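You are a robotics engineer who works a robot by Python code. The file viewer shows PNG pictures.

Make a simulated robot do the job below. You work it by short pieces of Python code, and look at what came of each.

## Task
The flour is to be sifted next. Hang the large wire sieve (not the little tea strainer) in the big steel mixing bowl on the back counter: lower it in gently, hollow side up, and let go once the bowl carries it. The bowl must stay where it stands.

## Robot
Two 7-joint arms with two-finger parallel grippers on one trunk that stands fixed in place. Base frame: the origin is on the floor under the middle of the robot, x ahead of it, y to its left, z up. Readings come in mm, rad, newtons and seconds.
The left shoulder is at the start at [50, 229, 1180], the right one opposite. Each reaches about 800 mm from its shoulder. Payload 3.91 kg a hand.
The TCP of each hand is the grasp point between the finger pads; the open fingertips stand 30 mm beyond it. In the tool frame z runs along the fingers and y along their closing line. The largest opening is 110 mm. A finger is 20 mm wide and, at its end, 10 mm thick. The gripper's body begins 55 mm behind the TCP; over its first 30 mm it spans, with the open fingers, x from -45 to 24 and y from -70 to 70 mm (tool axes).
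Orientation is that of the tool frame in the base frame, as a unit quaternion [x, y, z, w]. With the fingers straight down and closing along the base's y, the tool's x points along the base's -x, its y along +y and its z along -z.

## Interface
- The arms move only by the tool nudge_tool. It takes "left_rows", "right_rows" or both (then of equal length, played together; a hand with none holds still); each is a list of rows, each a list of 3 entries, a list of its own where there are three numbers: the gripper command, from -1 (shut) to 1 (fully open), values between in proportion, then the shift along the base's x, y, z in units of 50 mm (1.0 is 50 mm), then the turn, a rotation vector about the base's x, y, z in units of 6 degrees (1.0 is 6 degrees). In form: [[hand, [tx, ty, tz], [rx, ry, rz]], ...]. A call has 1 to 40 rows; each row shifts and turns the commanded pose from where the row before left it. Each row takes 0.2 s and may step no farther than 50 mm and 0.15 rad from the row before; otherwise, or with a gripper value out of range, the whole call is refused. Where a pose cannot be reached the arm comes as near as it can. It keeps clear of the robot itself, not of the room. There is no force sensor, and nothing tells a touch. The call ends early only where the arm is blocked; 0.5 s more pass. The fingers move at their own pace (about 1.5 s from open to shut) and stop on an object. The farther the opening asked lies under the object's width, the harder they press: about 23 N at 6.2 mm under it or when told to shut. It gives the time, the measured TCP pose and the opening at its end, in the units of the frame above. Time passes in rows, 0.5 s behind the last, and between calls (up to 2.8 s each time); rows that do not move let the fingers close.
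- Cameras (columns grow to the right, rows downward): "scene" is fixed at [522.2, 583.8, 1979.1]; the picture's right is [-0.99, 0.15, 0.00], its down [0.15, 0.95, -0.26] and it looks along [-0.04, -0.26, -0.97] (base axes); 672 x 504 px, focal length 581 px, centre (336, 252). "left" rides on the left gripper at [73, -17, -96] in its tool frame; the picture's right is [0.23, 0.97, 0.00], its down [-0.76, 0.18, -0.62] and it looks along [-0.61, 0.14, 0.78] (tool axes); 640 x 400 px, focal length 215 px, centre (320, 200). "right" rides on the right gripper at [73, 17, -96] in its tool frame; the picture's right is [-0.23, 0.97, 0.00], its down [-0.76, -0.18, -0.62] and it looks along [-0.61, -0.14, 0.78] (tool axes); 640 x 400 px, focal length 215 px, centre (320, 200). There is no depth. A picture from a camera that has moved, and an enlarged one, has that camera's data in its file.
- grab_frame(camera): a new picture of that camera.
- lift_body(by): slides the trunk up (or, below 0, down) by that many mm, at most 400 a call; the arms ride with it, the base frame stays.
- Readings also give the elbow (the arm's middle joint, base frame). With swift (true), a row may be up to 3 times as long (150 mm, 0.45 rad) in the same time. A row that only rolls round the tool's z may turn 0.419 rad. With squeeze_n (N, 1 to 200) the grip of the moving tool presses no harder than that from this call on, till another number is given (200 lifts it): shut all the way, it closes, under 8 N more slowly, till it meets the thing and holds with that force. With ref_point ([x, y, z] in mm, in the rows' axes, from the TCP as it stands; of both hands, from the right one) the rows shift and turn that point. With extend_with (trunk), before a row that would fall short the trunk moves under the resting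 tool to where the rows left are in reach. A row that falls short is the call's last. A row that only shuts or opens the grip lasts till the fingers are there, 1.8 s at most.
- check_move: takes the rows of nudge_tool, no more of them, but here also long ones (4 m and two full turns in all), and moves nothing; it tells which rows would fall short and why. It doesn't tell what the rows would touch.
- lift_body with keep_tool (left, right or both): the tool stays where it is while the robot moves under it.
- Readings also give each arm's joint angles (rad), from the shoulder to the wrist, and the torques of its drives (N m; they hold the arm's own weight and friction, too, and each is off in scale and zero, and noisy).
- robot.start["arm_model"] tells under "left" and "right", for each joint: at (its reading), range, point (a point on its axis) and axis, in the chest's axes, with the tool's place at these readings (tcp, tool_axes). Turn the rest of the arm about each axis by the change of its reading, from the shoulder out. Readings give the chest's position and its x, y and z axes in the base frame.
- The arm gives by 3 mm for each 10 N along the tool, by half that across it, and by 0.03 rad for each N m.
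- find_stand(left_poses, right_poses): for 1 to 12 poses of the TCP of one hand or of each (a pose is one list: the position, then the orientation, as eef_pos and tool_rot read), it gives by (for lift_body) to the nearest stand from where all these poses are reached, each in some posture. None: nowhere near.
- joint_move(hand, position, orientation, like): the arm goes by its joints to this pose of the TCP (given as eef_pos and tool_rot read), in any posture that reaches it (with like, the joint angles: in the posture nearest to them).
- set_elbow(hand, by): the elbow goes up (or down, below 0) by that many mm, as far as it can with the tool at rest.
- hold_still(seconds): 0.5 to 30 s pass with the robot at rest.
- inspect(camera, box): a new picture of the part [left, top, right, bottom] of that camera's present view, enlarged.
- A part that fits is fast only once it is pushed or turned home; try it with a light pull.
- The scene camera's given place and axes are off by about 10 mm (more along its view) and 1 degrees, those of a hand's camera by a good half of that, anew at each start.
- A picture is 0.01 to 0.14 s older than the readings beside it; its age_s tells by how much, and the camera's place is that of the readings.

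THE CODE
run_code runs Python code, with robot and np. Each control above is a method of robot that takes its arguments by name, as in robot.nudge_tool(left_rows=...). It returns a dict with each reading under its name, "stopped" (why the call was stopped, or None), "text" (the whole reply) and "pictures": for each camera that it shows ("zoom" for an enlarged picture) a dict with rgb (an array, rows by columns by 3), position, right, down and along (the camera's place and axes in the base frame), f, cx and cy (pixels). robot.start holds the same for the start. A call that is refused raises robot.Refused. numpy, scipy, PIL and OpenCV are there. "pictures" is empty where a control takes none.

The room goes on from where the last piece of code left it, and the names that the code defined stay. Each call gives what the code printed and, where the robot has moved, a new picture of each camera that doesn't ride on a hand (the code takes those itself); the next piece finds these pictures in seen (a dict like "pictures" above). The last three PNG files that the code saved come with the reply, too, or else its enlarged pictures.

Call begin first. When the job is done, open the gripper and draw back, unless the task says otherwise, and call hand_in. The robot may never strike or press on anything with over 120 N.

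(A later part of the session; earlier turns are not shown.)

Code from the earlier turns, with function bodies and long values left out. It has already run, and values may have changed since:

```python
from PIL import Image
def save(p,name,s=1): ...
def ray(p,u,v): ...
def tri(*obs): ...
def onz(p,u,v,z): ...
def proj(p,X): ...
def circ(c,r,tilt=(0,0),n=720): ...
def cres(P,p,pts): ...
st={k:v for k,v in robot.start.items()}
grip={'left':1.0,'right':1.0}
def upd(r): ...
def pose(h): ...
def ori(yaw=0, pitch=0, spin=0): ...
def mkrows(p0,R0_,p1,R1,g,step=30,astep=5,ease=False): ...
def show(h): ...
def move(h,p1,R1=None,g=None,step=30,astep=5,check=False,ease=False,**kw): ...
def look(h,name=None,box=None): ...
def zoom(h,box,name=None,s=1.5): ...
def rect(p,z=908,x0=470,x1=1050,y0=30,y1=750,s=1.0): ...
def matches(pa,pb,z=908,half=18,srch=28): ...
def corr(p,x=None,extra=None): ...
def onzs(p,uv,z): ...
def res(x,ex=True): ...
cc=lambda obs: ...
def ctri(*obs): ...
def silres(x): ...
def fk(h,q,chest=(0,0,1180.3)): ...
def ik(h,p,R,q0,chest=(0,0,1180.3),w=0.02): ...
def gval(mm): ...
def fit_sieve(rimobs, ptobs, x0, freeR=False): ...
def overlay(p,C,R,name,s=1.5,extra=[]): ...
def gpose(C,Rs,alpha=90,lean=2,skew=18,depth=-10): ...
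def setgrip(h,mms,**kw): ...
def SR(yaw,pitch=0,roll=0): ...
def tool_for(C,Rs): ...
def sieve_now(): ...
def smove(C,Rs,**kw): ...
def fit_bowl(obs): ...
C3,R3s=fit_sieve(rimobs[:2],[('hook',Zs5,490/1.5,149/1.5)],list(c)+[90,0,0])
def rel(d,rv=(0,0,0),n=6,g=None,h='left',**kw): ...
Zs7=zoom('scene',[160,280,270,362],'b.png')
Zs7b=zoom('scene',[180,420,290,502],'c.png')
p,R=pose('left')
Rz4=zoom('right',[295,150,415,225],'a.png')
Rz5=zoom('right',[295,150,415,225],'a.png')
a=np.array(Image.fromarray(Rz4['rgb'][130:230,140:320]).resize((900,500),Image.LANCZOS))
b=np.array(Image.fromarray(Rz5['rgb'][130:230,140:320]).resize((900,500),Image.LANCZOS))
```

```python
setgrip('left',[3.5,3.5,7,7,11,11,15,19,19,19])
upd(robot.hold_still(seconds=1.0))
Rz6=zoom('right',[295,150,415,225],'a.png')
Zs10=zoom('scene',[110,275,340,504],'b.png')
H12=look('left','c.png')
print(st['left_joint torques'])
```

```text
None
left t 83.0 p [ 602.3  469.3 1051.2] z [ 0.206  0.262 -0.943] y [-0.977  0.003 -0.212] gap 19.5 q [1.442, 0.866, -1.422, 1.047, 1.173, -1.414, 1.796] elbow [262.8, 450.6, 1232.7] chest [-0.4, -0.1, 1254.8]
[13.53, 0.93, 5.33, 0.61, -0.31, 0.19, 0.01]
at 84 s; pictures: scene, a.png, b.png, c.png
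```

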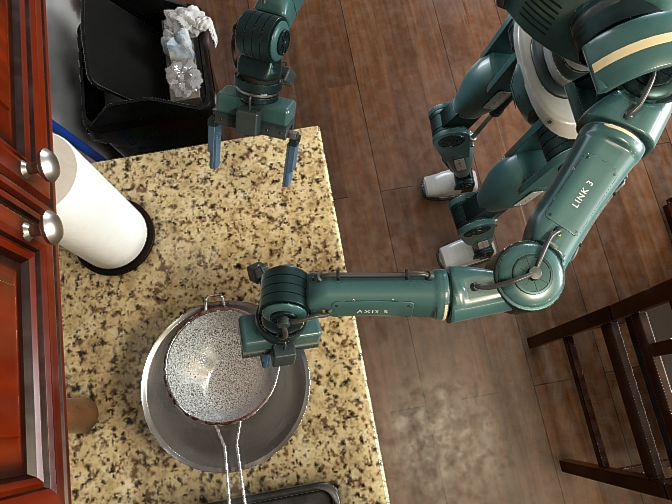

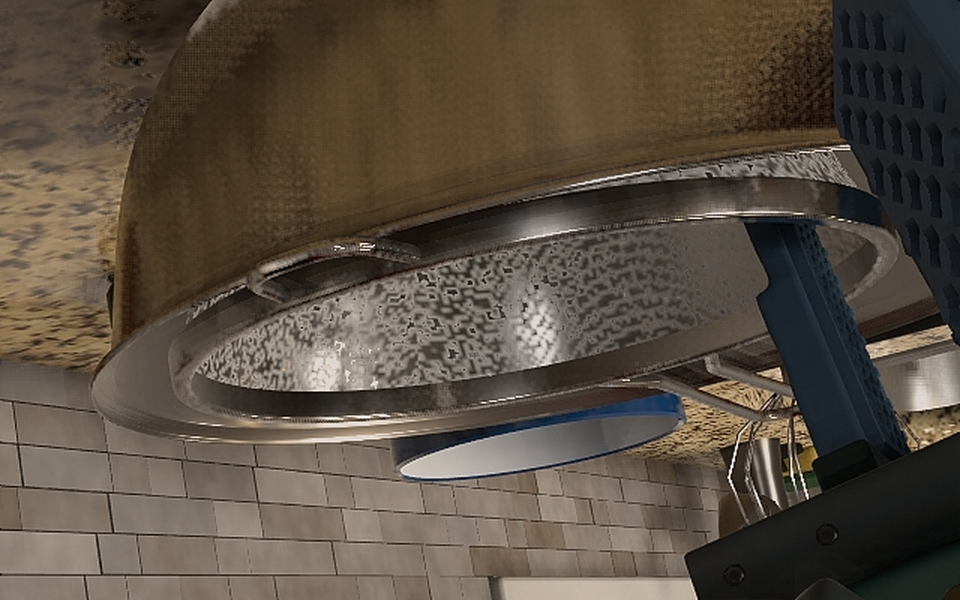

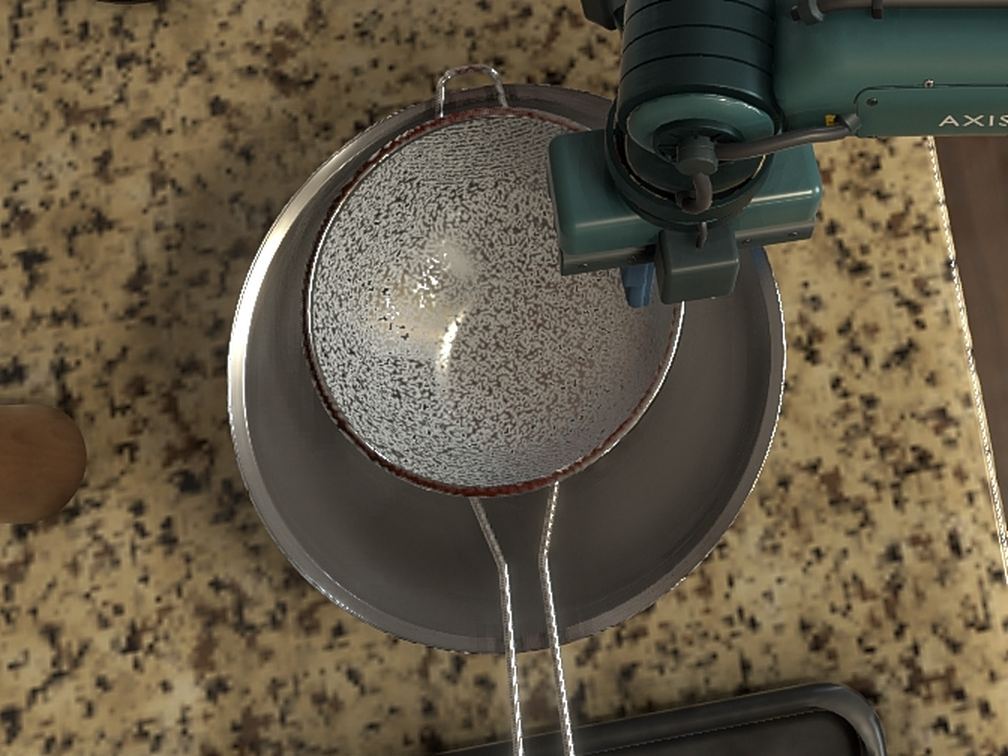

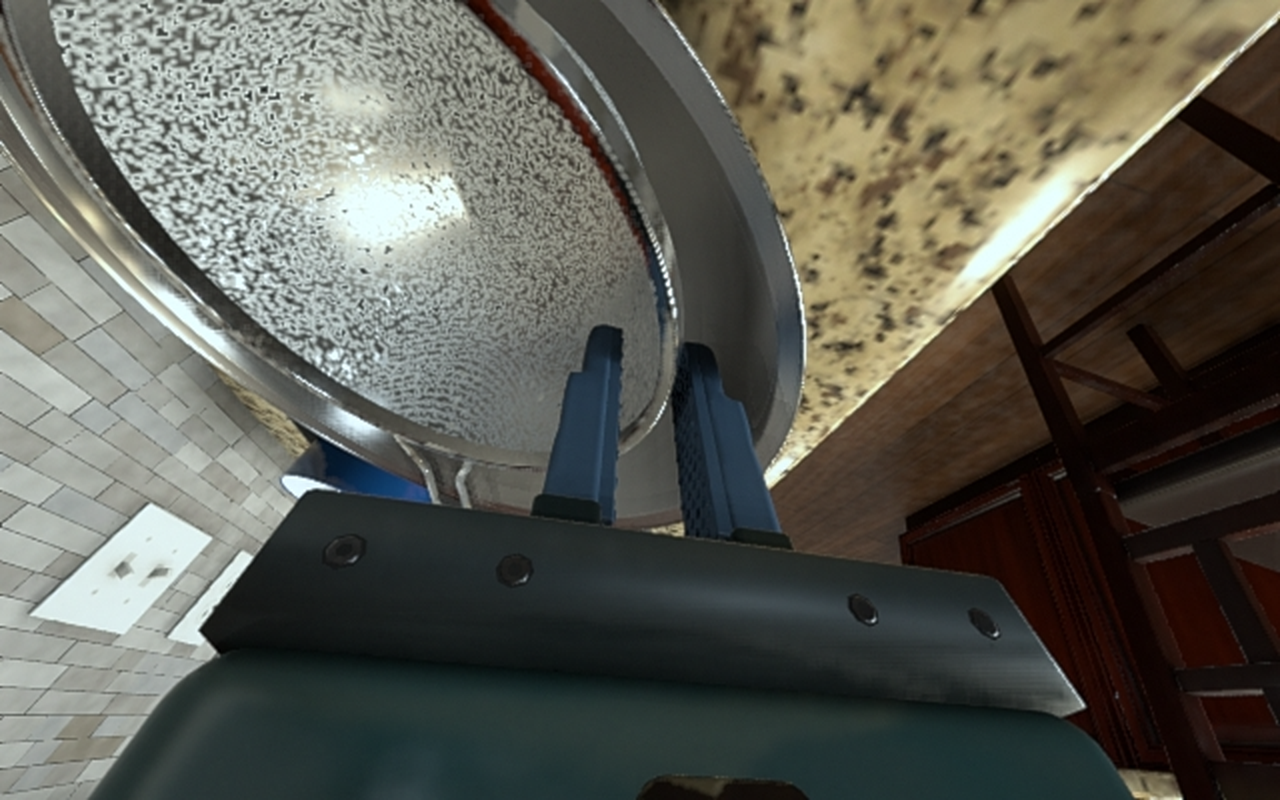

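```python
p,R=pose('left')
rel(-R.apply([0,0,45]),n=10)
rel([-15,-15,60],n=5)
move('left',[450,430,1180],ori(40,15),g=1.0,step=20)
Rz7=zoom('right',[295,140,435,228],'a.png')
move('right',[420,-40,1200],ori(35,15),step=25)
upd(robot.hold_still(seconds=4))
Zf=zoom('scene',[100,285,370,490]);overlay(Zf,np.array([0,0,0.]),SR(0),'b.png')
Hf=look('left','c.png')
```

```text
None
left t 86.5 p [ 594.1  457.  1091.8] z [ 0.206  0.262 -0.943] y [-0.977  0.003 -0.212] gap 19.5 q [1.534, 0.895, -1.44, 1.14, 1.199, -1.51, 1.833] elbow [256.7, 462.6, 1247.3] chest [-0.2, 0.7, 1252.3]
[12.79, 0.21, 5.63, 0.63, -0.39, 0.09, 0.04]
None
left t 87.9 p [ 578.   440.6 1151.6] z [ 0.206  0.262 -0.943] y [-0.977  0.003 -0.212] gap 19.5 q [1.623, 0.915, -1.393, 1.229, 1.21, -1.66, 1.859] elbow [253.1, 461.4, 1269.0] chest [-0.1, 0.7, 1252.2]
[13.05, -0.49, 5.66, 0.46, -0.33, 0.07, -0.04]
left t 90.6 p [ 451.2  431.6 1181.7] z [ 0.199  0.164 -0.966] y [-0.647  0.763 -0.004] gap 109.7 q [1.651, 1.286, -1.323, 1.782, 1.412, -1.78, 1.15] elbow [152.3, 519.4, 1273.0] chest [-0.1, 0.2, 1256.0]
right t 93.5 p [ 418.9  -43.  1202.2] z [ 0.211  0.147 -0.966] y [-0.572  0.821  0.   ] gap 109.8 q [1.997, 0.504, -1.625, 1.897, 1.787, -1.412, 0.789] elbow [304.7, -360.0, 1369.4] chest [-0.0, -0.2, 1253.8]
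at 97 s; pictures: scene, a.png, b.png, c.png
```

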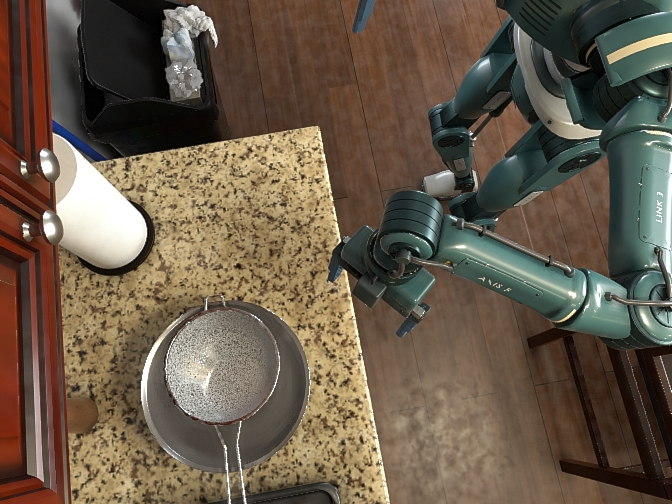

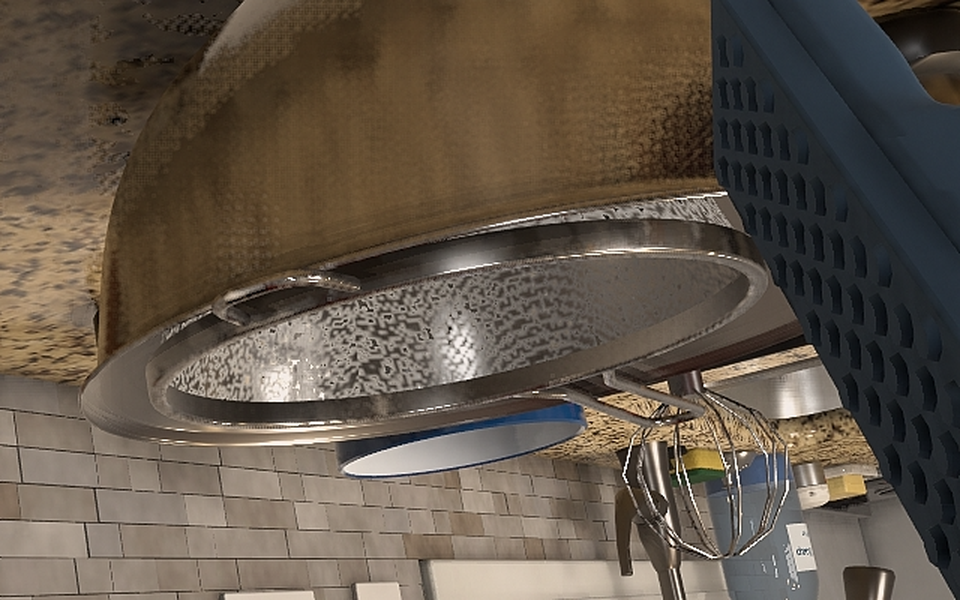

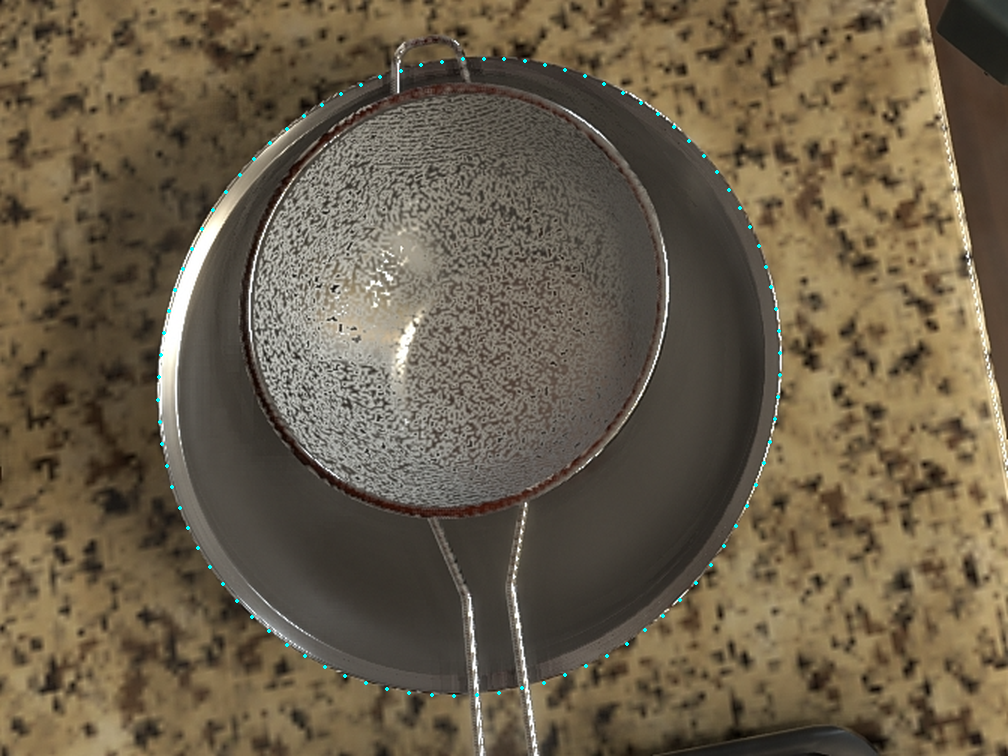

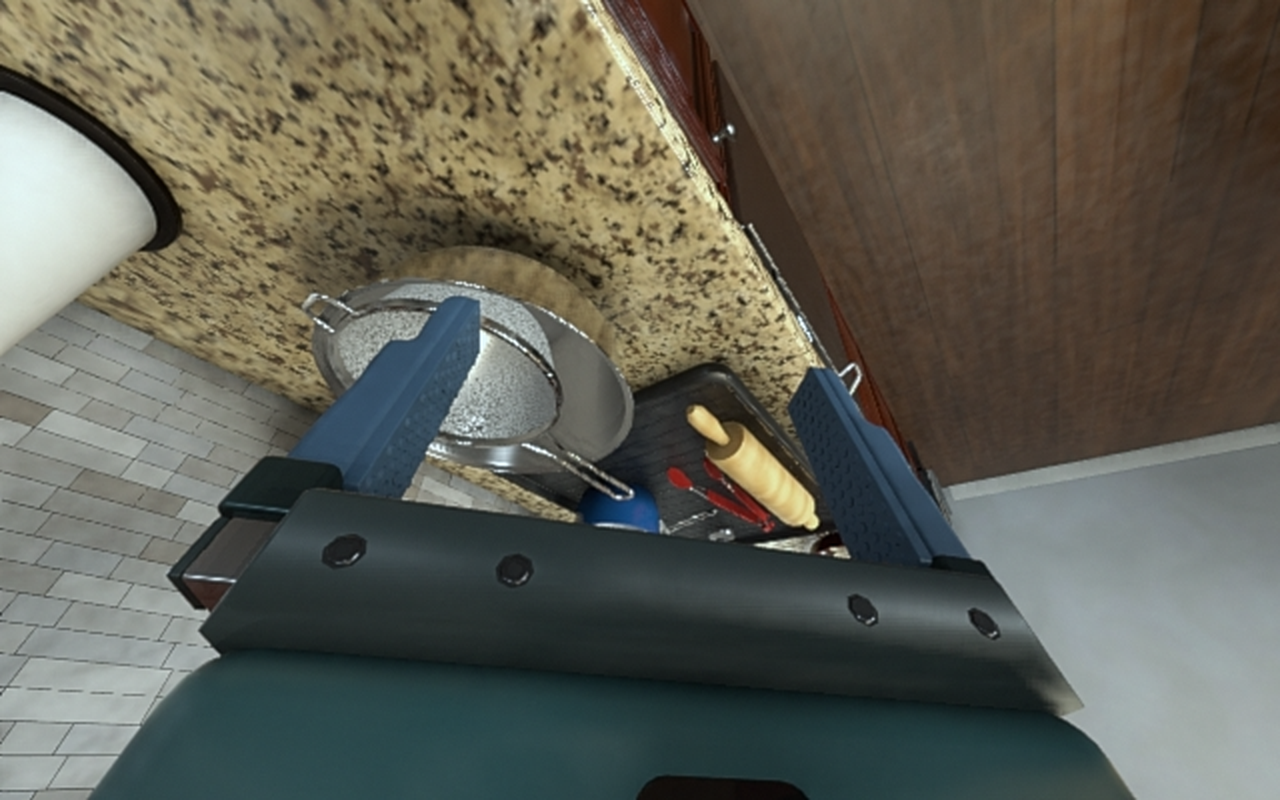

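Request:
hand_in()

```text
Handed in.
```

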